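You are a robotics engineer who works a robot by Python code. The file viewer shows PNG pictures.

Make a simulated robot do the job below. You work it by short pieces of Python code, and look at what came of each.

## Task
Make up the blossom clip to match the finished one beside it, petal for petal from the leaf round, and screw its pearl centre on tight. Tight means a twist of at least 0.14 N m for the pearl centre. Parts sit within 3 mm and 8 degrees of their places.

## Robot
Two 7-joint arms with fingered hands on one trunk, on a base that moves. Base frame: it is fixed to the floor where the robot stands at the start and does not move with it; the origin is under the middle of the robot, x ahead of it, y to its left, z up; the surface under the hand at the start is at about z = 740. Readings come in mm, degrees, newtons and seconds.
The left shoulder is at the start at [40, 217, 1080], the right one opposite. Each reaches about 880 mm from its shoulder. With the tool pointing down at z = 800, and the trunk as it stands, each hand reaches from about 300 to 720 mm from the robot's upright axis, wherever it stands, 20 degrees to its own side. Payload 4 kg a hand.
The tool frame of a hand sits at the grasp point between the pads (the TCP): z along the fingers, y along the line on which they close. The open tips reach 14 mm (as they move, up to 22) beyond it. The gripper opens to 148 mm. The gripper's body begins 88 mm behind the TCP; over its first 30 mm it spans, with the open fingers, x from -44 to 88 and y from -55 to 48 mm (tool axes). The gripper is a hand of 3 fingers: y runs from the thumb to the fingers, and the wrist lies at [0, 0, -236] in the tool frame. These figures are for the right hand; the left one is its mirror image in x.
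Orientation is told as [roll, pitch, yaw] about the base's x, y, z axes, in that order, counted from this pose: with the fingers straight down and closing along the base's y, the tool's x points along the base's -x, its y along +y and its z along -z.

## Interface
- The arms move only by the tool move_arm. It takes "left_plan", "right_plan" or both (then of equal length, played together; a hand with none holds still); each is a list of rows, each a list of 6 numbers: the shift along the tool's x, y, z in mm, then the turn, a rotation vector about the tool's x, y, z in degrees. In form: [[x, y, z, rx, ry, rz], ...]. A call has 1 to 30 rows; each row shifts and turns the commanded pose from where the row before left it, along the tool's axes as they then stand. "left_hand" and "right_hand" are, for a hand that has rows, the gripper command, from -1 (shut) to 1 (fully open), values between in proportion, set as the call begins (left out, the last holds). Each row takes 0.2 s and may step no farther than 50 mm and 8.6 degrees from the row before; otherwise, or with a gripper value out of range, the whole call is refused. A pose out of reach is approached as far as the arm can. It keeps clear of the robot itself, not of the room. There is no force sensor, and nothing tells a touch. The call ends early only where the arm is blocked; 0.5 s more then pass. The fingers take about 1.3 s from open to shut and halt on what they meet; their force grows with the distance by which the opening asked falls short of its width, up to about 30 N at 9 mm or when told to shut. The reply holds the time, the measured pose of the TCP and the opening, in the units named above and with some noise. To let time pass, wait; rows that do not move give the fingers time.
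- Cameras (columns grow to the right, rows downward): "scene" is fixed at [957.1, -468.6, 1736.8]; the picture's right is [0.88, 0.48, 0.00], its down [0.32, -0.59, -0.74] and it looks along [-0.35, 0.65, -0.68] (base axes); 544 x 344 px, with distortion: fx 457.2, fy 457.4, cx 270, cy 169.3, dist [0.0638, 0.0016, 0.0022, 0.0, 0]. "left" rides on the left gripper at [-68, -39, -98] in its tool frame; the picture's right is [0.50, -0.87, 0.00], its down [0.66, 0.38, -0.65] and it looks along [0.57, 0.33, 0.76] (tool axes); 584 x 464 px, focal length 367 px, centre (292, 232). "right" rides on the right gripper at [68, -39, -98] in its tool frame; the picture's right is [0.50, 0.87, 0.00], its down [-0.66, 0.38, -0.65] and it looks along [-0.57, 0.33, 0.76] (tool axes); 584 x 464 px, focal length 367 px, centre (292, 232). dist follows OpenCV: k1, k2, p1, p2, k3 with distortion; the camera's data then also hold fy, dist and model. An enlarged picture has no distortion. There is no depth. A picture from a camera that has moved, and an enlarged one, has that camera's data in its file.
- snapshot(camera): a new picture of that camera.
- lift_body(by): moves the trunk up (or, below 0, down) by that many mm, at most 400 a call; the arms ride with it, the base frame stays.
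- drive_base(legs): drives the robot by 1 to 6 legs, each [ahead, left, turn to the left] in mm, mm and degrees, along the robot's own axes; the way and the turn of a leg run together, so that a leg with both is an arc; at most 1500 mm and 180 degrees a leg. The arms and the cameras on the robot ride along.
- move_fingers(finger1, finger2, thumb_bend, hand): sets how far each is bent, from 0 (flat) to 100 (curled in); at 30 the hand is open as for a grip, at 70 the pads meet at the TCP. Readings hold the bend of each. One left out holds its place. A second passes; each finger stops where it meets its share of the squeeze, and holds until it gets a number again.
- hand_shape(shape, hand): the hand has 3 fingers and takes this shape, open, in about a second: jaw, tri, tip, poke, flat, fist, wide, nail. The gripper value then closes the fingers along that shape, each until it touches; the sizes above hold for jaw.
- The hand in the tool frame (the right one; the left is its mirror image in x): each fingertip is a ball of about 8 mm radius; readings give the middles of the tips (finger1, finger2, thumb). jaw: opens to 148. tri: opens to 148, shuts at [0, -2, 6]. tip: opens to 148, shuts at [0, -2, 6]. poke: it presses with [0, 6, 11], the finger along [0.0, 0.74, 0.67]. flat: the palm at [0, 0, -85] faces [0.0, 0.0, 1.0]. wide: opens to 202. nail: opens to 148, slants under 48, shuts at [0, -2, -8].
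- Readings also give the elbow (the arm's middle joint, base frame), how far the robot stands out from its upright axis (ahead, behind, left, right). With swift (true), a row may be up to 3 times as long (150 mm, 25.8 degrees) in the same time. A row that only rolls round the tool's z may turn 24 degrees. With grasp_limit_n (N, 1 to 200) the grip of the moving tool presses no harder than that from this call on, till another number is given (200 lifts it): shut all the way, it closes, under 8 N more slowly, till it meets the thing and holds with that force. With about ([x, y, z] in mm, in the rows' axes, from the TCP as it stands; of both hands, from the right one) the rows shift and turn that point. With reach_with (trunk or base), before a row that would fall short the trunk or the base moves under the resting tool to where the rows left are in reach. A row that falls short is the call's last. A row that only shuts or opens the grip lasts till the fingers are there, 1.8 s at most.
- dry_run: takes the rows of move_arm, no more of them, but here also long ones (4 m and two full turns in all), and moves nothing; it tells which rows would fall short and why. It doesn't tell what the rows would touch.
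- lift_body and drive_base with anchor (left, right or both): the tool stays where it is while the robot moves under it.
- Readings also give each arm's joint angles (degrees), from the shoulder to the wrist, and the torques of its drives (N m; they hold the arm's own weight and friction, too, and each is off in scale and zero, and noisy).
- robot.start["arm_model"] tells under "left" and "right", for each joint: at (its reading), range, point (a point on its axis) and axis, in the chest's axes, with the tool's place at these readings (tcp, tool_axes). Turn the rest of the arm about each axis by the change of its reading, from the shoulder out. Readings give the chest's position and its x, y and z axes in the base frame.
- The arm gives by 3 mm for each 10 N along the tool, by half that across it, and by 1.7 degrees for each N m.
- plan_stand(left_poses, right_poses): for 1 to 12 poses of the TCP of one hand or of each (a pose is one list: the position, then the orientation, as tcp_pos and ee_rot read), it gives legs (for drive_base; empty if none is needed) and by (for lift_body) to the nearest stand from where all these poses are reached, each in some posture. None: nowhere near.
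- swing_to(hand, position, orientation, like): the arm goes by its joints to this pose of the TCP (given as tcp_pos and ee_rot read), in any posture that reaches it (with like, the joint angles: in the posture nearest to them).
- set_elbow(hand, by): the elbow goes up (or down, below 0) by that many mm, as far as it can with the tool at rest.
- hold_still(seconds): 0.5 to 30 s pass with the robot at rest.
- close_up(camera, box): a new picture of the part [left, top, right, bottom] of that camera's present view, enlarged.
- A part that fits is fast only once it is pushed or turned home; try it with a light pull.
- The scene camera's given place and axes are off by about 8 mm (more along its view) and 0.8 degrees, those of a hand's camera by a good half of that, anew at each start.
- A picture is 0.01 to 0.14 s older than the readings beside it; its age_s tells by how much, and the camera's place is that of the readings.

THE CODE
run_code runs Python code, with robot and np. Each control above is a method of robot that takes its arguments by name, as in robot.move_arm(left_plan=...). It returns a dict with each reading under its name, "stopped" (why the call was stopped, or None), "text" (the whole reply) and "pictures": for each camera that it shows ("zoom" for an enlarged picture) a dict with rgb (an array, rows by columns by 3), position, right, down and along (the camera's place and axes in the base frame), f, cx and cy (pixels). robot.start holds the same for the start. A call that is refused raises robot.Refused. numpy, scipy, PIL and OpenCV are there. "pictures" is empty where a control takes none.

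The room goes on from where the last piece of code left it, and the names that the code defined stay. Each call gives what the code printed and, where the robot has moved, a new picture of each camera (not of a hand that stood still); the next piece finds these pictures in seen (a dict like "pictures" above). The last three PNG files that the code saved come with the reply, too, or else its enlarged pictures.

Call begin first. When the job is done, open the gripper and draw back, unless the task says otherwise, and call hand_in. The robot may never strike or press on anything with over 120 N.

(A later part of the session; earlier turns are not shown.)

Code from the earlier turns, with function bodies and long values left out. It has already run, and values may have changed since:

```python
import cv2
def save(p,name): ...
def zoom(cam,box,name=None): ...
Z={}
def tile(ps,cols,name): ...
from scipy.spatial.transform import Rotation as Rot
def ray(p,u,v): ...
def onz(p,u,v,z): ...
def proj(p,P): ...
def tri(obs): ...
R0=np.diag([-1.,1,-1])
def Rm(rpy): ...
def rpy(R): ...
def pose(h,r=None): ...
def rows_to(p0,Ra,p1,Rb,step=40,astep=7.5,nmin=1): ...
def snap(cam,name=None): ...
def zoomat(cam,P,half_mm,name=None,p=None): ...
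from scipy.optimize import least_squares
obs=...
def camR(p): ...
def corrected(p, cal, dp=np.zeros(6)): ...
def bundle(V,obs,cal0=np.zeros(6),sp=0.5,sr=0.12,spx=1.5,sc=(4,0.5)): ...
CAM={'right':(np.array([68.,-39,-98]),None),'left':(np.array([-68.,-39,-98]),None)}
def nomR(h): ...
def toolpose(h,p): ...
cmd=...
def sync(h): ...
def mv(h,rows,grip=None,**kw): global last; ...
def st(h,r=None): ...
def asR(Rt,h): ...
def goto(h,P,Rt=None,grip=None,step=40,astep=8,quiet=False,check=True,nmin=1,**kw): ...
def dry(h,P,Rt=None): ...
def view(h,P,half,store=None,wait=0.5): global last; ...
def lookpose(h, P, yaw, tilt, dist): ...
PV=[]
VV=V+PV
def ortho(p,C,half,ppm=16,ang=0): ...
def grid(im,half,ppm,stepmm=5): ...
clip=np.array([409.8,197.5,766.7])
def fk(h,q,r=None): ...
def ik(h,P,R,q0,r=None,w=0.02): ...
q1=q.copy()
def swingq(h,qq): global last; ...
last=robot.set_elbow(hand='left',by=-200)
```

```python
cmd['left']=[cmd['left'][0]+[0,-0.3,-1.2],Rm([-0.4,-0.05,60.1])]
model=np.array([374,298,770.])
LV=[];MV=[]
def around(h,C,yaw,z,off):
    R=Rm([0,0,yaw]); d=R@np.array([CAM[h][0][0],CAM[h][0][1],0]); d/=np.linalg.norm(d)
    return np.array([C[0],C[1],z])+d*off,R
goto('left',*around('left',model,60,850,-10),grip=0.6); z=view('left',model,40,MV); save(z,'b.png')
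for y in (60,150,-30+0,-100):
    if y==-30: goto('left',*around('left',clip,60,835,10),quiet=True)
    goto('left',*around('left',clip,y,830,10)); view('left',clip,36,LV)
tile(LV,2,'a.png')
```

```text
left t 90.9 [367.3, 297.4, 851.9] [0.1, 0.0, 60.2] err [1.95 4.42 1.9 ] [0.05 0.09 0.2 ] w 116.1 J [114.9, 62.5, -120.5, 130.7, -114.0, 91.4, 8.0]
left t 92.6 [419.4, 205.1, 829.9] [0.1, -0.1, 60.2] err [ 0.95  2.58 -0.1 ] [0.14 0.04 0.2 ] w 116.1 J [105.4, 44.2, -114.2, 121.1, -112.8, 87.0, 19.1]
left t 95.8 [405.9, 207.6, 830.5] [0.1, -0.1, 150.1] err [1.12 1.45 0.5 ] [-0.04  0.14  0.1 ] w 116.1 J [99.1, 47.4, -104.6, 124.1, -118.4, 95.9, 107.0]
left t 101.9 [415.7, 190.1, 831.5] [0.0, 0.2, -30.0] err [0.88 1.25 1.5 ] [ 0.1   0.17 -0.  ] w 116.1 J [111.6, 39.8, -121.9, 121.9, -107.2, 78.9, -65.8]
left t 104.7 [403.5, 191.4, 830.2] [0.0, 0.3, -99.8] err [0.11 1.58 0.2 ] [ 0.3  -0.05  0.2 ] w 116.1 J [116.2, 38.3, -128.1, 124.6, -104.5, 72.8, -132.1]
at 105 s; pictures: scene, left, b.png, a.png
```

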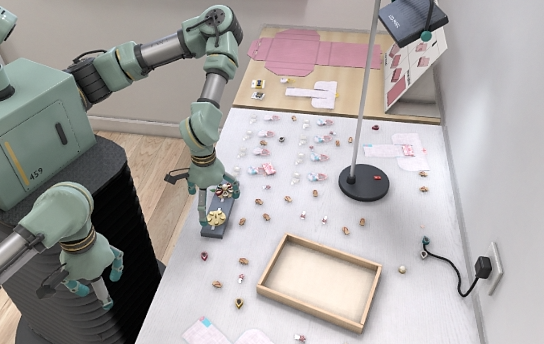

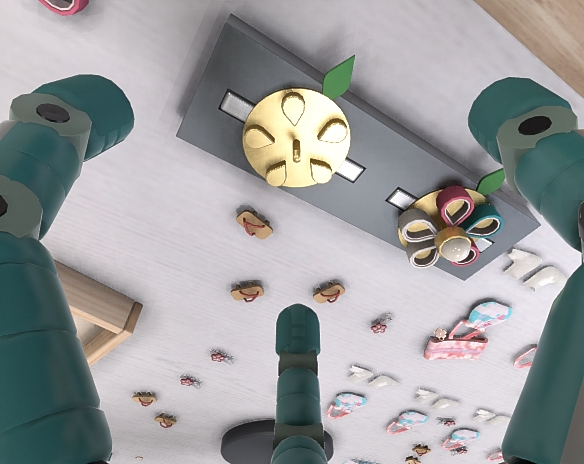

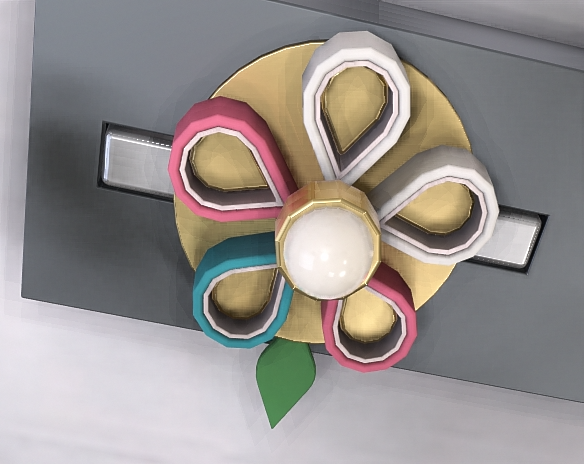

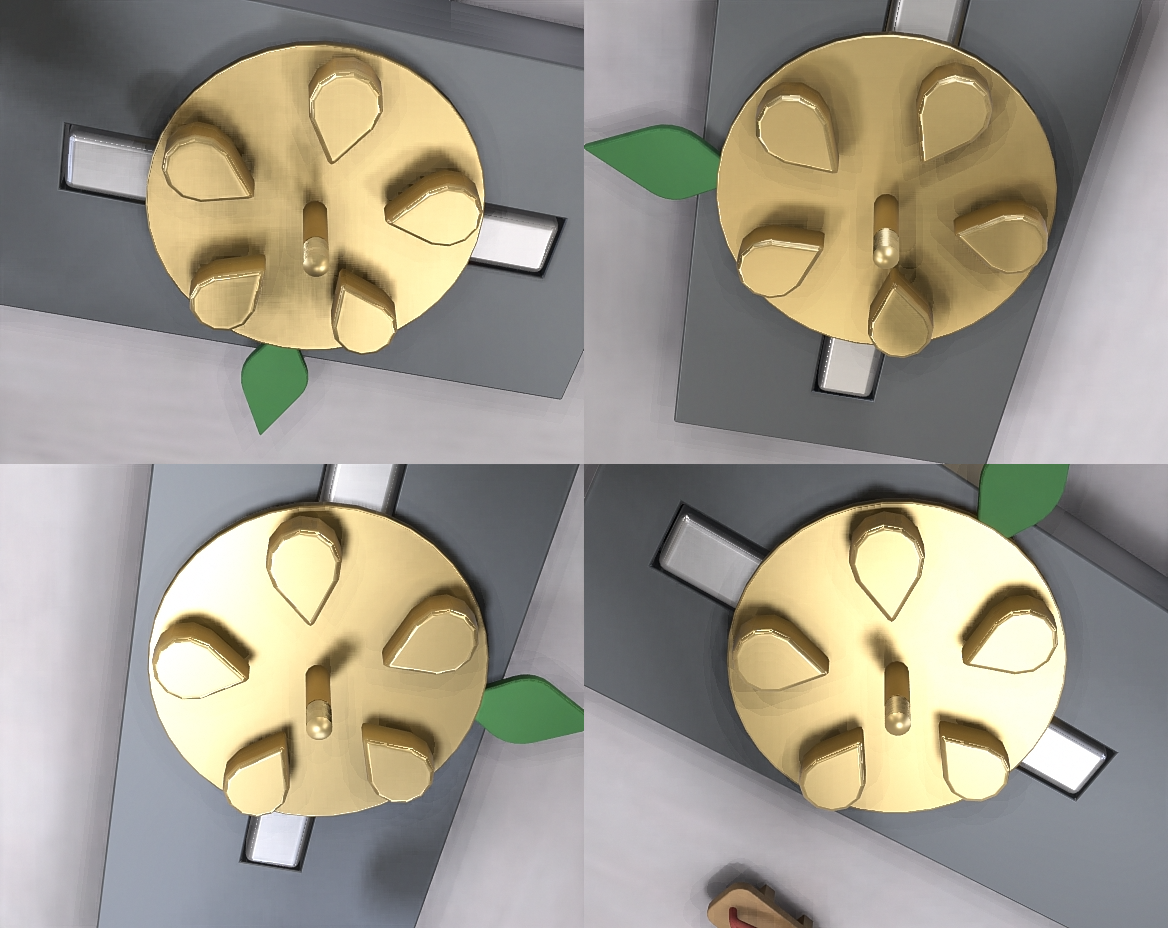

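```python
lobs={0:{'C':(332,162),'D':(252,196),'E':(261,271),'A':(341,285),'B':(388,222),'leaf':(260,434),'px':(64,123),'pl':(58,190),'mx':(567,218),'ml':(545,275)},
1:{k:(u-584,v) for k,(u,v) in {'E':(836,170),'D':(922,161),'C':(958,234),'B':(896,283),'A':(822,249),'ml':(812,390),'mx':(874,402)}.items()},
2:{k:(u,v-464) for k,(u,v) in {'B':(313,623),'A':(388,666),'E':(366,740),'D':(285,749),'C':(248,680),'px':(239,862),'pl':(301,871)}.items()},
3:{k:(u-584,v-464) for k,(u,v) in {'A':(892,619),'E':(967,665),'D':(941,736),'C':(861,743),'B':(826,674),'ml':(682,502),'mx':(649,566),'pl':(1118,752),'px':(1076,800)}.items()}}
def bundle2(sets,sp=0.6,sr=0.12,spx=1.5):
    # sets: list of (views,obs); one calibration for each
    names=sorted({k for V,o in sets for oo in o.values() for k in oo}); ids=[(s,i) for s,(V,o) in enumerate(sets) for i in o]
    X0=np.array([tri([(sets[s][0][i],*sets[s][1][i][k]) for s,i in ids if k in sets[s][1][i]])[0] for k in names]); nc=6*len(sets)
    def f(x):
        cal=x[:nc].reshape(-1,6);dp=x[nc:nc+6*len(ids)].reshape(-1,6);X=x[nc+6*len(ids):].reshape(-1,3)
        r=[(cal[:,:3]/4).ravel(),(cal[:,3:]/0.5).ravel(),(dp[:,:3]/sp).ravel(),(dp[:,3:]/sr).ravel()]
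        for j,(s,i) in enumerate(ids):
            q=corrected(sets[s][0][i],cal[s],dp[j])
            for k,uv in sets[s][1][i].items(): r.append((proj(q,X[names.index(k)])-uv)/spx)
        return np.concatenate(r)
    s=least_squares(f,np.concatenate([np.zeros(nc+6*len(ids)),X0.ravel()]),loss='soft_l1',f_scale=2)
    C=np.linalg.inv(s.jac.T@s.jac);x=s.x
    print('cal',x[:nc],'sd',np.sqrt(np.diag(C))[:nc],'rms',np.sqrt(np.mean(s.fun[nc+6*len(ids):]**2))*spx)
    return x[:nc].reshape(-1,6),dict(zip(ids,x[nc:nc+6*len(ids)].reshape(-1,6))),dict(zip(names,x[nc+6*len(ids):].reshape(-1,3)))
cals,dps,X=bundle2([(VV,obs),(LV,lobs)])
for k in X: print(k,X[k])
for i in range(4): print(dps[(1,i)])
CAL={'right':cals[0],'left':cals[1]}
for h in CAL: print(h,CAM[h][0]+nomR(h)@CAL[h][:3])
LC=[corrected(LV[i],CAL['left'],dps[(1,i)]) for i in range(4)]
# screw tip and plate
print('screw ball',tri([(LC[0],317,264),(LC[1],886-584,255),(LC[2],319,727-464),(LC[3],898-584,723-464)]))
print('screw foot',tri([(LC[0],316,212),(LC[1],886-584,205),(LC[2],318,676-464),(LC[3],897-584,672-464)]))
```

```text
cal [-2.52 -4.35  1.85  0.46  0.01 -0.13 -3.16  1.22 -1.74 -0.01 -0.11  0.24] sd [0.81 1.12 1.37 0.29 0.25 0.23 0.95 1.14 1.41 0.27 0.28 0.25] rms 1.120238588295968
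A [402.91 188.2  766.6 ]
B [416.42 188.13 766.56]
C [420.38 200.98 766.63]
D [409.4  208.73 766.47]
E [398.68 200.91 766.92]
leaf [364.07 182.03 760.03]
ml [417.33 156.68 758.46]
mx [428.06 160.36 758.65]
pb [455.52  74.11 740.43]
pl [391.18 234.37 758.49]
px [402.03 238.01 758.48]
wt [453.42  76.73 750.32]
[ 0.    0.34 -0.08  0.   -0.01 -0.04]
[ 1.55 -0.01  0.18  0.   -0.04  0.  ]
[ 0.77  0.1  -0.25 -0.   -0.02  0.03]
[-0.06 -0.06  0.19 -0.01 -0.01 -0.  ]
right [ 68.55 -42.22 -93.75]
left [ -69.76  -36.37 -100.12]
screw ball (array([409.65, 197.36, 777.19]), [0.08, 0.23, 0.24, 0.07])
screw foot (array([409.61, 197.27, 761.27]), [0.1, 0.12, 0.18, 0.06])
at 105 s; pictures: none, as the robot has not moved
```

```python
from scipy.optimize import minimize
from scipy.ndimage import map_coordinates, gaussian_filter
def tear(r,tip,a0=62):
    a=np.radians(np.linspace(a0,360-a0,9)); return np.vstack([[tip,0],np.stack([r*np.cos(a),r*np.sin(a)],1)])
def samp(poly,ds=0.5,closed=True):
    P=[];N=[];n=len(poly)
    for i in range(n if closed else n-1):
        a,b=poly[i],poly[(i+1)%n];L=np.linalg.norm(b-a);m=max(1,int(round(L/ds)));t=(b-a)/L
        for k in range(m): P.append(a+(b-a)*(k+0.5)/m);N.append([t[1],-t[0]])
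    return np.array(P),np.array(N)
def up(P,z): return np.c_[P,np.full(len(P),z)]
OUT=tear(8.8,15.4);WO=tear(6.85,12.0);WI=tear(5.87,10.4);POST=tear(5.1,8.75);PH=10.0
def Rz(a): return Rot.from_euler('z',a,degrees=True).as_matrix()
def pR(x): return Rot.from_rotvec([x[4],x[5],0],degrees=True).as_matrix()@Rz(x[3]) if len(x)>4 else Rz(x[3])
def C_(p): return corrected(p,CAL[p['h']]) if 'h' in p and p['h'] in CAL else p
def gray(p,s):
    k=('g',s)
    if k not in p: p[k]=gaussian_filter(p['rgb'].astype(float)@[0.3,0.5,0.2],s)
    return p[k]
def look(im,uv): return map_coordinates(im,[uv[:,1]-0.5,uv[:,0]-0.5],order=1,mode='nearest')
_wo,_won=samp(WO);_wi,_win=samp(WI)
def petal_score(p,x,s):
    # x: top-face centre xyz, yaw of tip, tilts ; bright lining between two darker edges
    R=pR(x);g=np.log(gray(p,s)+10);ppm=p['f']/((np.array(x[:3])-p['position'])@p['along']);e=max(1.0,s*1.0)/ppm;sc=0
    for P,N,sg,w in((_wo,_won,1,1.0),(_wi,_win,-1,0.7)):
        a=look(g,proj(p,up(P-e*N,0)@R.T+x[:3]));b=look(g,proj(p,up(P+e*N,0)@R.T+x[:3]))
        sc+=w*np.mean(np.tanh(sg*(a-b)/0.35))
    return sc
def refine(fn,x0,free,steps,ss=(4,2,1.2)):
    x=np.array(x0,float)
    for s in ss:
        def f(d):
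            y=x.copy();y[free]+=d*steps;return -fn(y,s)
        n=len(free);r=minimize(f,np.zeros(n),method='Nelder-Mead',options=dict(initial_simplex=np.vstack([np.zeros(n),np.eye(n)*s/3]),xatol=0.01,fatol=1e-5,maxiter=800))
        x[free]+=r.x*steps
    return x,-r.fun
def fit_petal(ps,x0,free=(0,1,3),search=0,yawsearch=False):
    ps=ps if isinstance(ps,list) else [ps]
    fn=lambda x,s: sum(petal_score(p,x,s) for p in ps)/len(ps)
    x0=np.array(x0,float);st_=np.array([0.4,0.4,0.5,3,3,3]);free=list(free)
    c=[]
    for dx in np.arange(-search,search+0.01,0.7):
        for dy in np.arange(-search,search+0.01,0.7):
            for a in (np.arange(0,360,12) if yawsearch else [0]):
                y=x0.copy();y[0]+=dx;y[1]+=dy;y[3]+=a;c.append((fn(y,4),y))
    c.sort(key=lambda t:-t[0])
    return max([refine(fn,y,free,st_[free]) for _,y in c[:3]],key=lambda t:t[1])
def draw(im,p,P,col,closed=True,k=1):
    uv=(proj(p,P)*k-0.5)*16;cv2.polylines(im,[uv.astype(np.int32)],closed,col,1,cv2.LINE_AA,4)
def draw_petal(im,p,x,k=1,col=(0,255,0)):
    R=pR(x)
    for P,z in((WO,0),(OUT,-0.3),(OUT,-PH)): draw(im,p,up(P,z)@R.T+x[:3],col if z>-1 else (255,255,0),k=k)
def big(p,k=2): return cv2.resize(p['rgb'],None,fx=k,fy=k,interpolation=cv2.INTER_CUBIC)
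def sv(ims,name,cols=2):
    tile([{'rgb':i} for i in ims],min(cols,len(ims)),name)
PC=[corrected(PV[i],CAL['right'],dps[(0,7+i)]) for i in range(4)]
for p in PC: print(fit_petal(p,[445.9,86,750.3,-51],search=1))
x,s=fit_petal(PC,[445.9,86,750.3,-51],free=(0,1,2,3));print(x,s);pk1=x
ims=[]
for p in PC:
    im=p['rgb'].copy();draw_petal(im,p,x);ims.append(im)
sv(ims,'a.png')
cmd['left'][0]=cmd['left'][0]+[0.7,1.6,0.5];cmd['left'][1]=Rot.from_rotvec([0.1,0.05,0.13],degrees=True).as_matrix()@cmd['left'][1]
goto('left',[425,150,850],[0,0,-21],-0.35)
goto('left',[x[0],x[1],800],[0,0,x[3]+30])
z=C_(view('left',x[:3],18));x2,s=fit_petal(z,x,search=2);print(x2,s)
im=z['rgb'].copy();draw_petal(im,z,x2);sv([im],'b.png')
```

```text
(array([445.87,  86.05, 750.3 , -51.23]), np.float64(1.4541230855112555))
(array([445.98,  86.05, 750.3 , -50.93]), np.float64(1.0825389678422987))
(array([445.96,  86.09, 750.3 , -51.51]), np.float64(1.1203949476895394))
(array([445.91,  86.03, 750.3 , -51.25]), np.float64(1.1917079858605681))
[445.93  86.05 750.26 -51.28] 1.1941140816633649
left t 108.4 [425.0, 152.3, 850.7] [0.4, 0.1, -21.0] err [-0.   2.3  0.7] [ 0.41 -0.05 -0.  ] w 48.9 J [112.0, 34.0, -118.6, 118.9, -104.1, 80.5, -55.3]
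left t 109.6 [448.6, 88.5, 801.8] [0.0, 0.1, -21.1] err [2.67 2.45 1.8 ] [0.04 0.09 0.18] w 49.0 J [103.8, 23.1, -117.3, 109.6, -106.6, 77.3, -50.5]
[443.72  86.9  750.26 -47.77] 0.002683997268261614
at 110 s; pictures: scene, left, a.png, b.png
```

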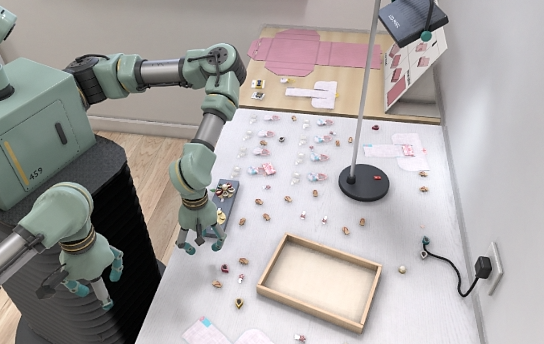

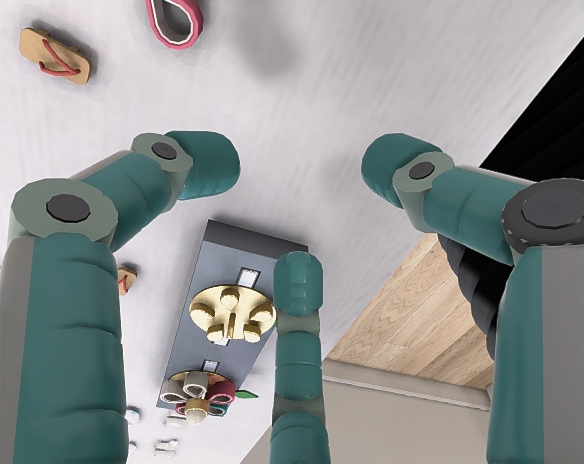

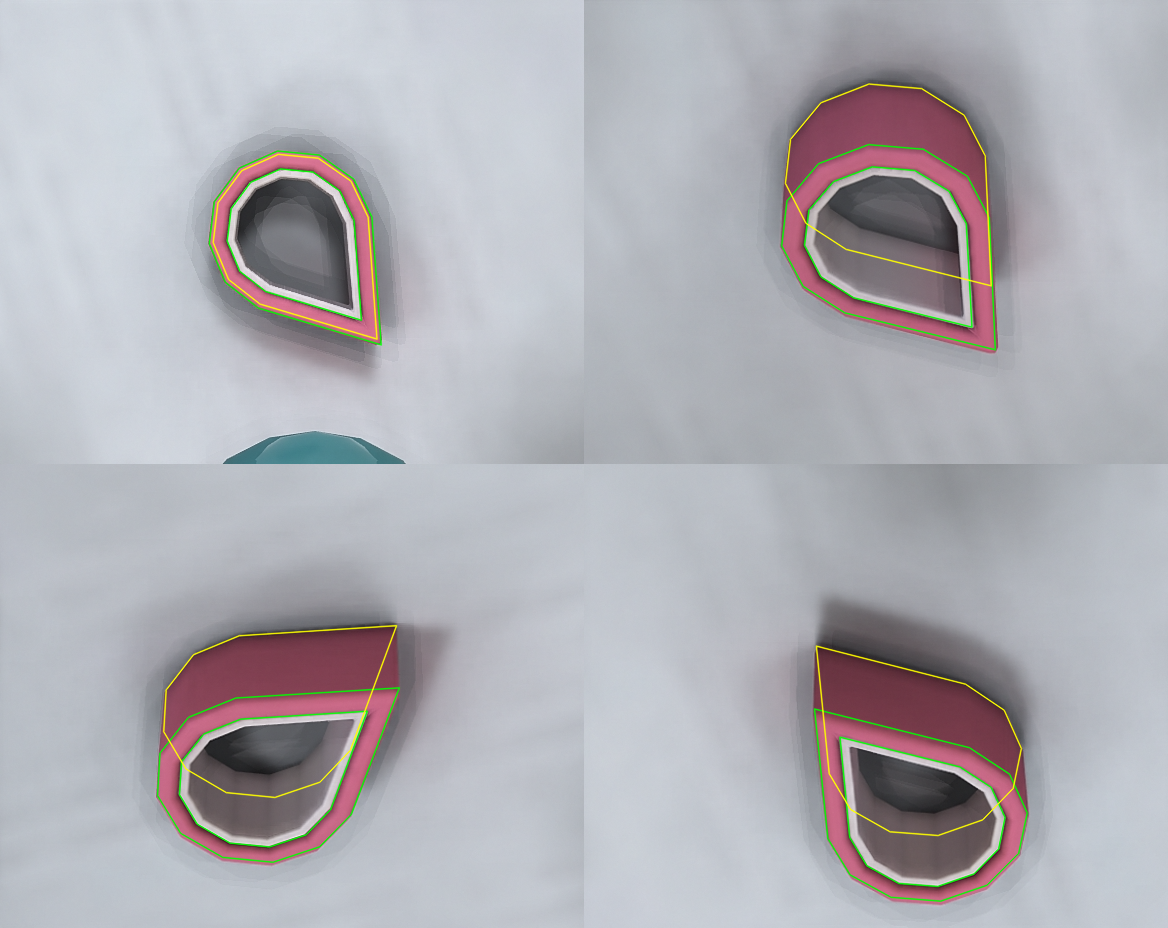

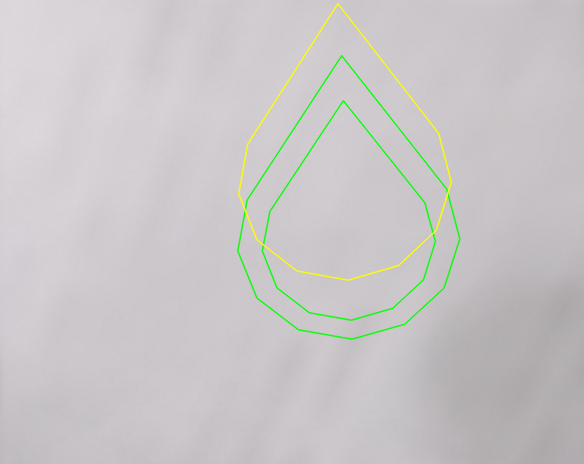

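```python
a=snap('scene'); last=robot.hold_still(seconds=2); b=snap('scene')
print(np.abs(a['rgb'].astype(int)-b['rgb']).max())
ps=[zoom('scene',[170,240,290,316]),Z['b'][0],zoom('scene',[360,220,480,296]),Z['b'][1]]
tile(ps,2,'a.png')
p=snap('left','b.png');p['h']='left';print(onz(C_(p),176,15,750.3),onz(ps[0],246,122,750)); st('left')
```

```text
83
[514.87  75.38 750.3 ] [517.11  91.47 750.  ]
left t 112.2 [448.5, 88.6, 801.6] [0.0, 0.1, -21.1] err [2.57 2.55 1.6 ] [0.04 0.09 0.18] w 49.0 J [103.8, 23.1, -117.4, 109.7, -106.7, 77.2, -50.4]
at 112 s; pictures: scene, a.png, b.png
```

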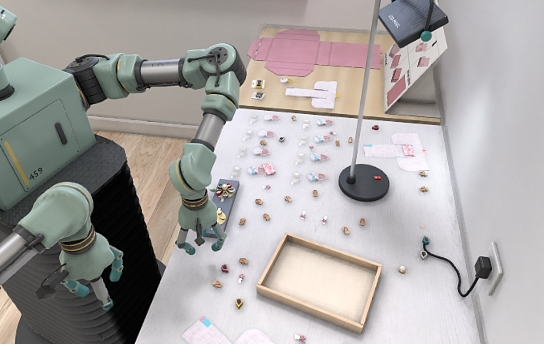

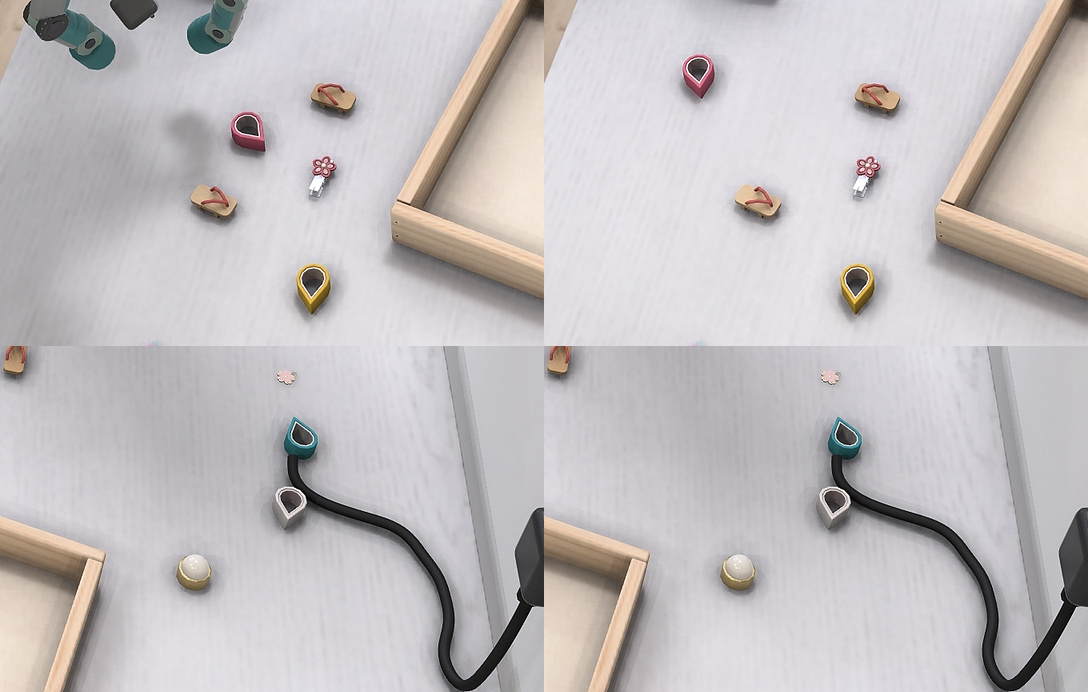

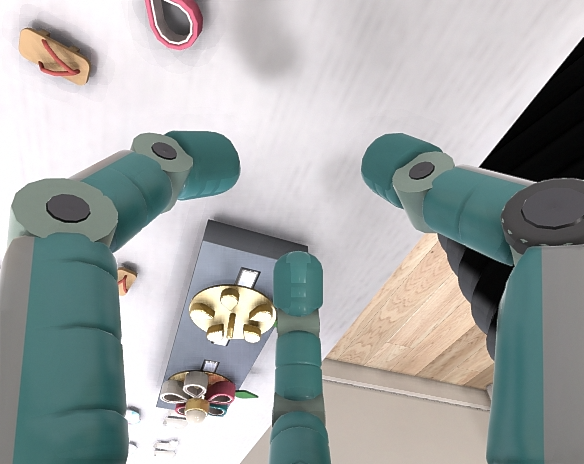

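```python
def resync(h,g=0.6):
    pm,Rr=pose(h); cmd[h][0]=cmd[h][0]+g*(pm-cmd[h][0])
    cmd[h][1]=Rot.from_rotvec(g*Rot.from_matrix(Rr@cmd[h][1].T).as_rotvec()).as_matrix()@cmd[h][1]
resync('left')
def look_petal(h,x,search=2,yawsearch=False,name='a.png',half=18,free=(0,1,3),wait=0.5):
    z0=view(h,x[:3],half,wait=wait);z=C_(z0);x2,s=fit_petal(z,x,search=search,yawsearch=yawsearch,free=free)
    t,R=toolpose(h,z0); z['tool']=(t,R)
    print('petal',x2,'score',round(s,2),'rel',x2[:3]-t,'tool',t,'in tool',R.T@(x2[:3]-t),'yaw rel',round(x2[3]-rpy(R)[2],2))
    if name:
        im=z['rgb'].copy();draw_petal(im,z,x2);sv([im],name)
    return x2,s,z
goto('left',[513,76,805],[0,0,10])
x,s,z=look_petal('left',np.array([515,75,750.3,-15]),search=4,yawsearch=True,half=22)
```

```text
left t 113.6 [511.7, 72.8, 803.8] [0.1, -0.1, 9.9] err [-1.3 -3.2 -1.2] [ 0.12 -0.08 -0.1 ] w 49.0 J [101.3, 18.6, -115.5, 93.2, -102.9, 80.3, -32.7]
petal [513.27  78.04 750.3  -18.7 ] score 1.28 rel [  2.33   5.66 -53.09] tool [510.94  72.37 803.39] in tool [-3.34  5.05 53.1 ] yaw rel -28.58
at 114 s; pictures: scene, left, a.png
```

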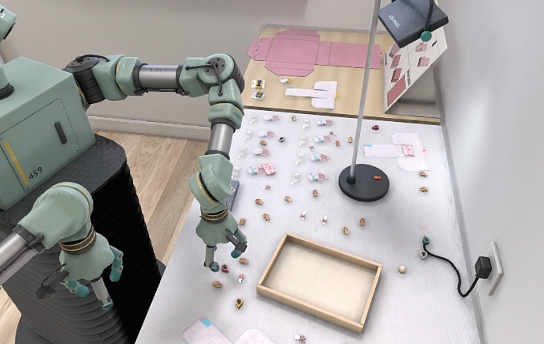

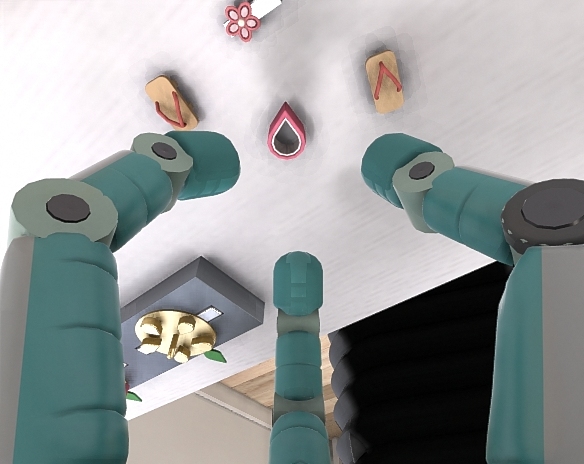

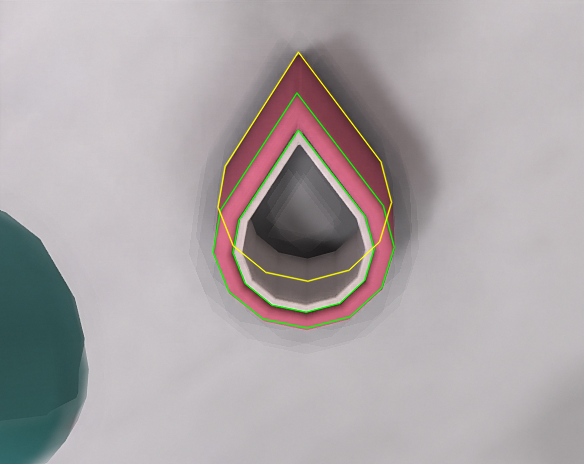

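```python
def rel(h,d=(0,0,0),yaw=0,grip=None,step=10,quiet=False,tilt=None,about=None,nmin=1,**kw):
    p,R=cmd[h];D=Rz(yaw)
    if tilt is not None: D=Rot.from_rotvec(tilt,degrees=True).as_matrix()@D
    P=p+np.array(d,float)
    if about is not None: a=R@np.array(about,float);P=P+a-D@a
    return goto(h,P,D@R,grip,step=step,check=False,quiet=quiet,nmin=nmin,**kw)
def wrap(a): return (a+180)%360-180
def center_on(h,x,z,dz,yawrel,grip=None):
    t,R=z['tool']; d=x[:3]+[0,0,dz]-t
    rel(h,d,wrap(x[3]-yawrel-rpy(R)[2]),grip=grip)
print(last['chest position'],last['chest axes'])
center_on('left',x,z,24,-30,grip=-0.6)
print(last['chest position'],last['chest axes'])
x,s,z=look_petal('left',x,search=2)
print(last['chest position'],last['chest axes']);st('left')
print(fit_petal(z,x,free=(0,1,2,3)))
```

```text
[5.8, -2.0, 1085.5] [[1.0, 0.0, -0.0048], [0.0, 1.0, 0.0006], [0.0048, -0.0006, 1.0]]
left t 115.2 [513.3, 79.9, 776.1] [-0.2, 0.1, 11.2] err [-2.03 -1.76  0.19] [-0.22  0.06 -0.22] w 30.8 J [98.2, 19.1, -116.4, 92.2, -104.7, 77.9, -31.0]
[5.8, -1.8, 1085.5] [[1.0, 0.0, -0.0048], [0.0, 1.0, 0.0004], [0.0048, -0.0004, 1.0]]
petal [512.39  78.72 750.3  -18.01] score 1.0 rel [ -0.29  -0.21 -24.91] tool [512.68  78.94 775.21] in tool [ 0.21 -0.15 24.91] yaw rel -29.22
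[5.8, -1.9, 1085.5] [[1.0, 0.0, -0.0048], [0.0, 1.0, 0.0006], [0.0048, -0.0006, 1.0]]
left t 115.7 [513.2, 79.8, 776.2] [-0.2, 0.1, 11.2] err [-2.13 -1.86  0.29] [-0.22  0.06 -0.22] w 29.2 J [98.2, 19.1, -116.4, 92.2, -104.7, 77.9, -31.0]
(array([513.22,  78.46, 751.68, -18.35]), np.float64(1.09099116003958))
at 116 s; pictures: scene, left, a.png
```

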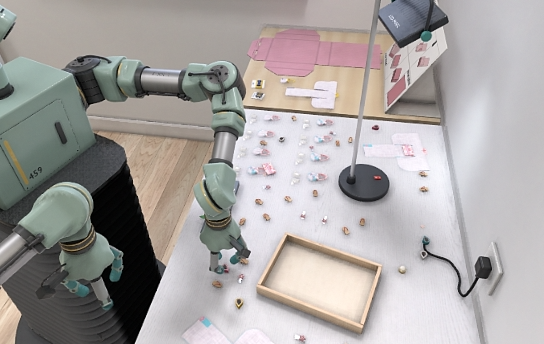

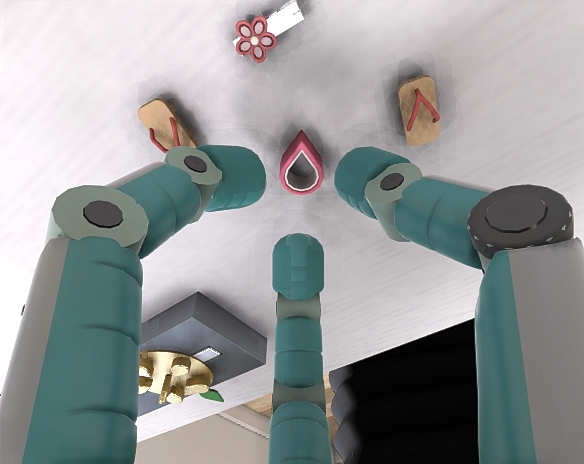

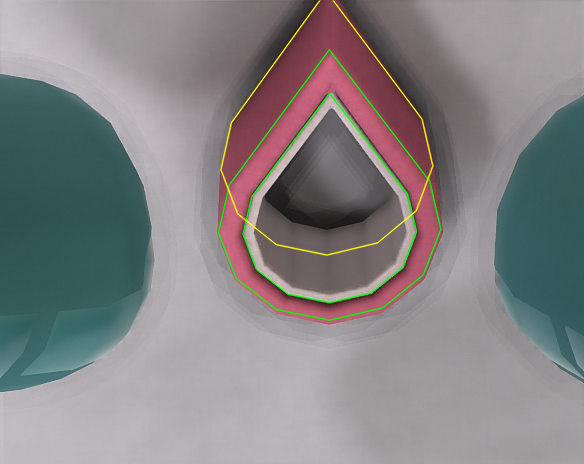

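```python
def nominal(p,h):
    # picture in tool-like frame: origin at the TCP, axes as base at yaw 0 with tool vertical
    q=dict(p);Rt=R0;q['position']=Rt@CAM[h][0];M=Rt@nomR(h);q['right'],q['down'],q['along']=M.T;q.pop('h',None)
    return corrected(q,CAL[h])
def handzoom(h,half=20,zc=-10):
    q=nominal(dict(f=366.8,cx=292.,cy=232.),h);u,v=proj(q,[0,0,zc]);hw=half*366.8/135;hx=hw*584/464
    z=zoom(h,[u-hx,v-hw,u+hx,v+hw]);z['h']=h;return z
rel('left',[0.3,-0.3,-14])
xh=np.array([0,0,-10,-30.]);T=[]
for i in range(10):
    z=handzoom('left');q=nominal(z,'left')
    if i==0:
        c=[(petal_score(q,np.array([0,0,zz,-30.]),4),zz) for zz in np.arange(-14,-6,0.5)];xh[2]=max(c)[1]
        xh,s=fit_petal(q,xh,free=(0,1,2,3),search=1.4)
    x1,s1=fit_petal(q,xh+[0,0,1 if i else 0,0],free=(2,));x2,s2=fit_petal(q,x1,free=(0,1,2,3));xh=x1
    print(round(cmd['left'][0][2],1),last['left_tcp_pos'][2],x1,round(s1,2),x2,round(s2,2),last['left_joint torques'][:4],last['left_fingertips'][2]);T.append(z)
    if i<9: rel('left',[0,0,-1],quiet=True)
tile([T[0],T[-1]],2,'a.png')
```

```text
left t 116.5 [513.7, 79.8, 761.5] [-0.2, 0.2, 11.2] err [-1.93 -1.56 -0.41] [-0.24  0.16 -0.22] w 29.4 J [96.8, 18.8, -116.7, 91.6, -105.4, 76.9, -30.6]
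761.9 761.5 [  0.44  -0.65 -10.57 -29.85] 1.14 [  0.44  -0.65 -10.57 -29.85] 1.14 [15.66, 0.77, 6.04, -0.51] [-0.5, -22.0, 6.0]
760.9 761.7 [  0.44  -0.65  -9.44 -29.85] 0.74 [  0.73  -0.6   -9.17 -29.82] 1.14 [15.96, 0.65, 5.92, -0.72] [-0.5, -22.0, 6.0]
759.9 759.6 [  0.44  -0.65  -8.44 -29.85] 0.39 [  0.95  -0.58  -7.8  -29.82] 1.14 [15.8, 0.4, 6.04, -0.64] [-0.5, -22.0, 6.0]
758.9 759.5 [  0.44  -0.65  -8.2  -29.85] 0.45 [  0.86  -0.56  -7.69 -29.73] 1.13 [16.08, 0.94, 6.22, -0.35] [-0.5, -22.0, 6.0]
757.9 758.3 [  0.44  -0.65  -6.31 -29.85] 0.52 [  0.22  -0.8   -6.41 -29.89] 1.12 [15.64, 0.63, 6.13, -0.17] [-0.5, -22.0, 6.0]
756.9 757.0 [  0.44  -0.65  -5.88 -29.85] 0.19 [  1.16  -0.56  -4.96 -29.78] 1.12 [15.9, 0.85, 6.08, -0.45] [-0.5, -22.0, 6.0]
755.9 754.6 [  0.44  -0.65  -4.49 -29.85] 0.1 [  1.26  -0.52  -3.61 -29.78] 1.11 [15.67, 0.73, 6.06, -0.63] [-0.5, -22.0, 6.0]
754.9 754.6 [  0.44  -0.65  -5.03 -29.85] 0.23 [  0.7   -0.03  -3.48 -29.85] 1.12 [14.91, 0.65, 5.73, -0.61] [-0.5, -22.0, 6.0]
753.9 754.4 [  0.44  -0.65  -2.98 -29.85] 0.1 [  0.48  -0.07  -3.23 -29.81] 1.12 [14.72, 1.1, 5.2, -0.98] [-0.5, -22.0, 6.0]
752.9 754.1 [  0.44  -0.65  -0.72 -29.85] 0.13 [ -0.75  -0.39  -2.09 -31.29] 0.22 [13.54, -0.2, 4.56, 0.12] [0.2, -22.3, 5.8]
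at 121 s; pictures: scene, left, a.png
```

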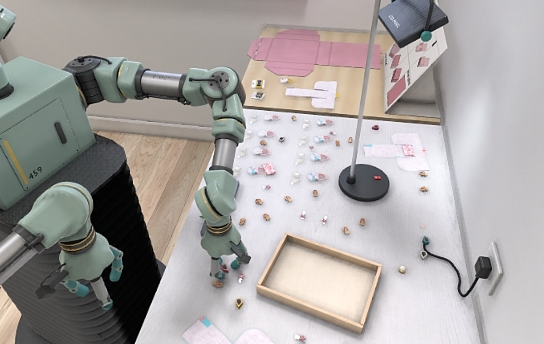

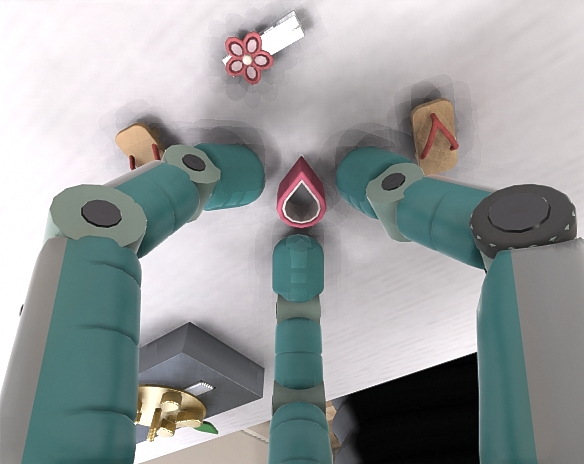

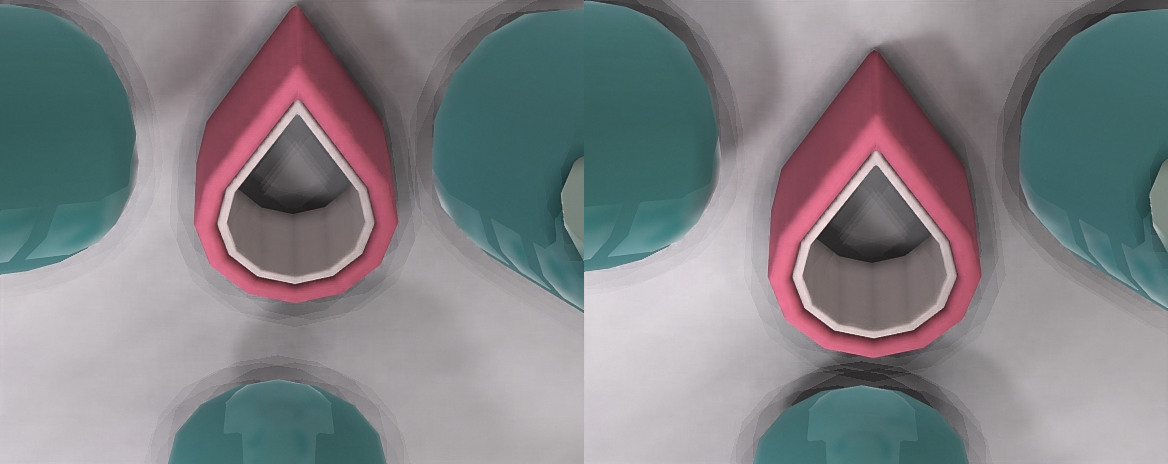

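```python
def inhand(h,x0=None,name=None,free=(0,1,2,3),zs=(-14,-2),z=None):
    z=z or handzoom(h);q=nominal(z,h)
    if x0 is None:
        x0=np.array([0,0,-9,-30.])
        c=[(petal_score(q,np.array([dx,dy,zz,-30.]),4),dx,dy,zz) for zz in np.arange(zs[0],zs[1],0.5) for dx in (-1,0,1) for dy in(-1.5,-0.7,0,0.7,1.5)];x0[:3]=max(c)[1:]
        x,s=fit_petal(q,x0,free=(0,1,2,3))
    else: x,s=fit_petal(q,np.array(x0[:4]),free=(0,1,2,3),search=1.4)
    if len(free)>4: x,s=refine(lambda y,s_:petal_score(q,y,s_),np.r_[x,0,0],list(free),np.array([0.4,0.4,0.5,3,3,3])[list(free)],ss=(2,1.2,1.2))
    print('in hand',x,round(s,2),'w',last[h+'_gripper_width'])
    if name:
        im=z['rgb'].copy();draw_petal(im,q,x);sv([im],name)
    return x,z
rel('left',[0,0,12]); rel('left',[0,0,-4])
xh,z=inhand('left')
d=Rz(11.2)@np.array([xh[0],xh[1],0]); rel('left',[d[0],d[1],xh[2]+9.0]); xh,z=inhand('left')
rel('left',grip=-1,nmin=1,grasp_limit_n=5)
last=robot.hold_still(seconds=0.5)
xh,z=inhand('left',name='a.png'); print(last['left_fingertips'])
```

```text
left t 121.5 [513.4, 78.4, 763.0] [-0.1, 0.2, 11.3] err [-2.23 -2.96 -1.91] [-0.14  0.18 -0.12] w 29.9 J [96.7, 18.7, -116.7, 91.5, -105.4, 77.0, -30.5]
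left t 122.1 [512.9, 78.1, 759.4] [0.0, 0.2, 11.3] err [-2.73 -3.26 -1.51] [-0.04  0.2  -0.12] w 29.9 J [96.4, 18.6, -116.8, 91.4, -105.7, 76.8, -30.3]
in hand [  0.84   0.58  -7.59 -29.8 ] 1.14 w 29.9
left t 122.7 [514.0, 81.2, 761.3] [0.0, 0.2, 11.3] err [-2.34 -0.9  -1.02] [-0.04  0.2  -0.12] w 29.9 J [96.5, 18.8, -116.8, 91.3, -105.6, 76.8, -30.7]
in hand [ -0.49  -1.08  -8.3  -29.8 ] 1.13 w 29.9
left t 124.2 [513.2, 81.2, 761.9] [-0.1, 0.2, 11.3] err [-3.14 -0.9  -0.42] [-0.14  0.18 -0.12] w 12.8 J [96.7, 18.9, -116.7, 91.4, -105.5, 76.9, -30.7]
in hand [  2.35  -4.03  -6.91 -23.89] 0.08 w 12.4
[[-8.7, 4.4, 3.9], [9.0, 5.4, 4.1], [-0.4, -10.0, 3.5]]
at 125 s; pictures: scene, left, a.png
```

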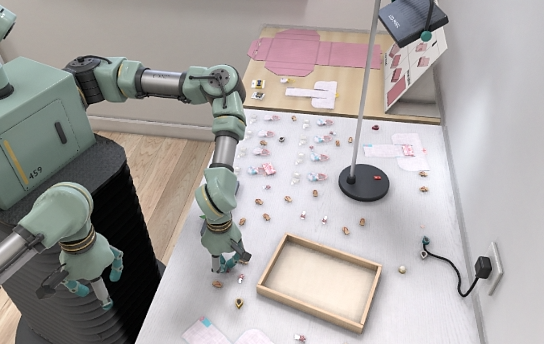

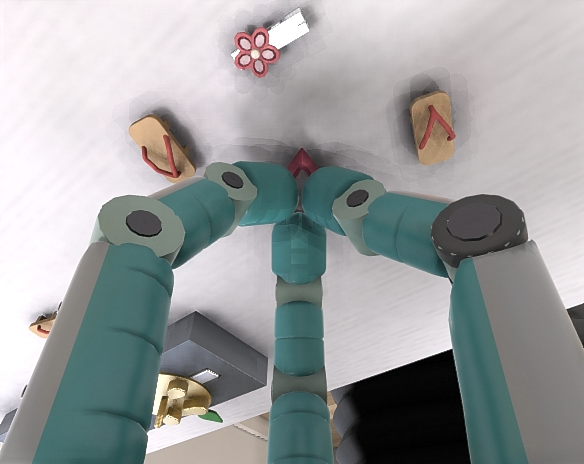

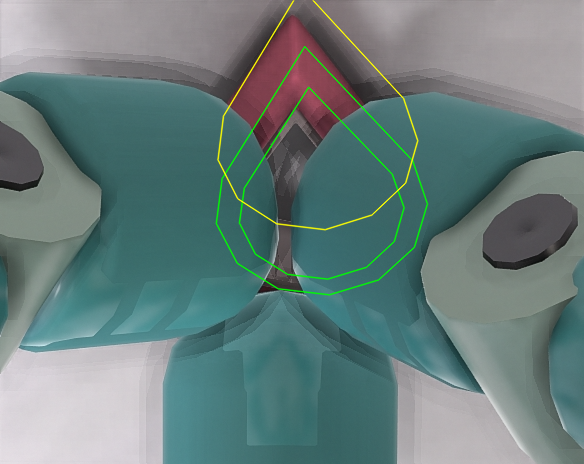

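```python
def grip(h,w,n=3,**kw):
    return mv(h,[[0]*6]*n,max(-1,w/74-1),**kw)
def tips(h):
    t=np.array(last[h+'_fingertips']); print('tips r',np.hypot(t[:,0],t[:,1]),'z',t[:,2],'w',last[h+'_gripper_width'],'bend',last[h+'_bend'])
grip('left',28);tips('left')
xh,z=inhand('left')
rel('left',[0,0,xh[2]+5.5]);xh,z=inhand('left');T=[z]
for w in (22,18,14):
    grip('left',w);tips('left');xh,z=inhand('left');T.append(z)
tile(T,2,'a.png')
```

```text
tips r [22.18 21.27 22.2 ] z [5.5 5.8 5.9] w 27.8 bend [62.0, 62.0, 63.0]
in hand [ -0.24  -0.16  -8.64 -27.87] 1.14 w 27.8
left t 126.7 [515.5, 81.6, 758.0] [0.0, 0.2, 11.3] err [-0.84 -0.5  -1.18] [-0.04  0.2  -0.12] w 27.8 J [96.3, 18.8, -116.9, 91.1, -105.7, 76.6, -30.7]
in hand [ -0.99  -0.43  -6.3  -27.78] 1.12 w 27.8
tips r [17.95 18.42 19.33] z [5.  5.  6.1] w 23.1 bend [65.0, 65.0, 64.0]
in hand [  0.17  -0.13  -5.81 -26.  ] 1.12 w 23.1
tips r [14.64 13.59 15.21] z [4.1 4.3 4.4] w 20.2 bend [67.0, 68.0, 65.0]
in hand [  1.17   0.09  -4.94 -23.34] 0.9 w 20.2
tips r [14.64 13.59 15.21] z [4.1 4.3 4.4] w 19.8 bend [67.0, 68.0, 65.0]
in hand [  1.08   0.15  -5.05 -22.99] 0.89 w 19.8
at 130 s; pictures: scene, left, a.png
```

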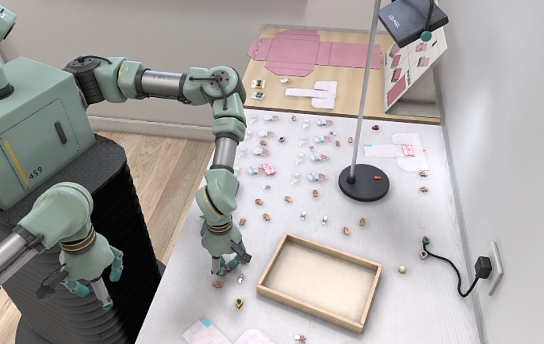

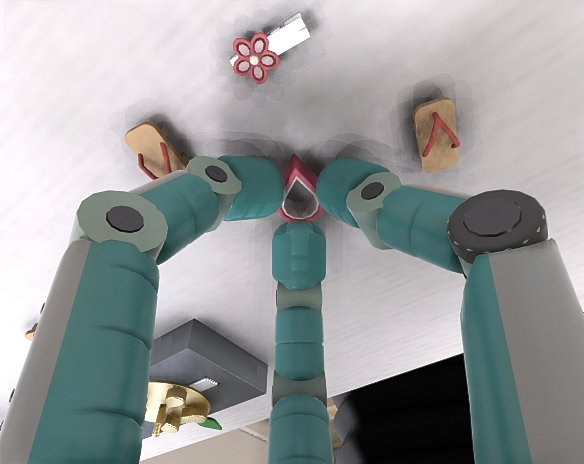

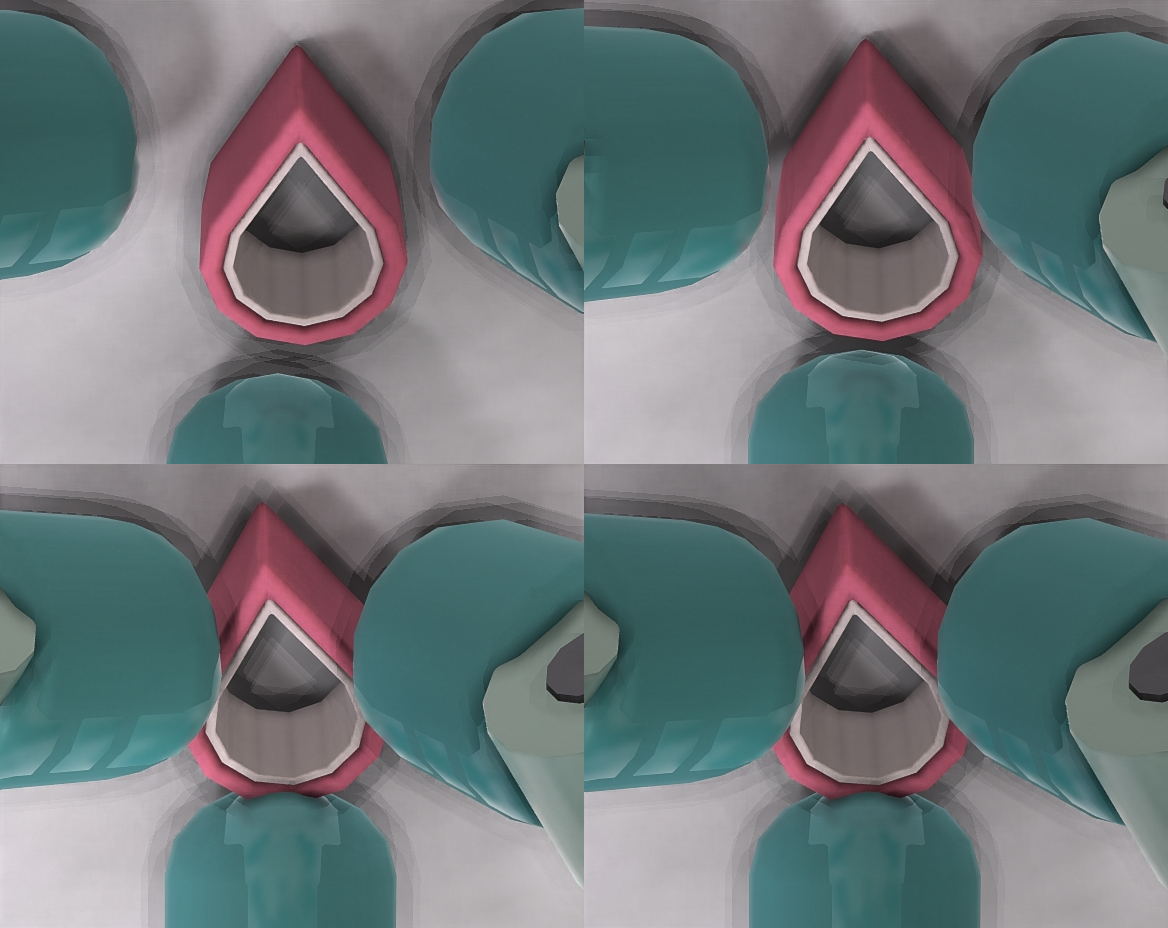

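```python
T=[]
rel('left',[0,0,8],step=2);xh,z=inhand('left',xh,free=(0,1,2,3,4,5));T.append(z);tips('left')
rel('left',[0,0,40],step=8);xh,z=inhand('left',xh,free=(0,1,2,3,4,5));T.append(z);tips('left')
last=robot.hold_still(seconds=3);xh,z=inhand('left',xh,free=(0,1,2,3,4,5),name='b.png');tips('left')
tile(T,2,'a.png')
```

```text
left t 131.2 [514.9, 80.3, 766.3] [-0.1, 0.2, 11.3] err [-1.44 -1.8  -0.88] [-0.14  0.18 -0.12] w 19.8 J [97.2, 19.0, -116.6, 91.7, -105.2, 77.3, -30.9]
in hand [  0.66   0.33  -5.64 -22.78   2.29  -0.28] 0.84 w 19.8
tips r [14.64 13.59 15.21] z [4.1 4.3 4.4] w 19.8 bend [67.0, 68.0, 65.0]
left t 132.7 [514.9, 80.4, 806.7] [-0.1, 0.2, 11.3] err [-1.44 -1.7  -0.48] [-0.14  0.18 -0.12] w 19.5 J [101.4, 19.7, -115.3, 92.7, -102.7, 80.6, -33.1]
in hand [  0.58   0.36  -5.85 -22.9    1.56   0.27] 0.88 w 19.5
tips r [15.39 13.59 15.21] z [5.6 4.3 4.4] w 19.5 bend [67.0, 68.0, 65.0]
in hand [  0.53   0.33  -5.97 -23.35   1.75   0.5 ] 0.88 w 19.5
tips r [14.12 13.59 15.21] z [3.8 4.3 4.4] w 19.5 bend [67.0, 68.0, 65.0]
at 136 s; pictures: scene, left, b.png, a.png
```

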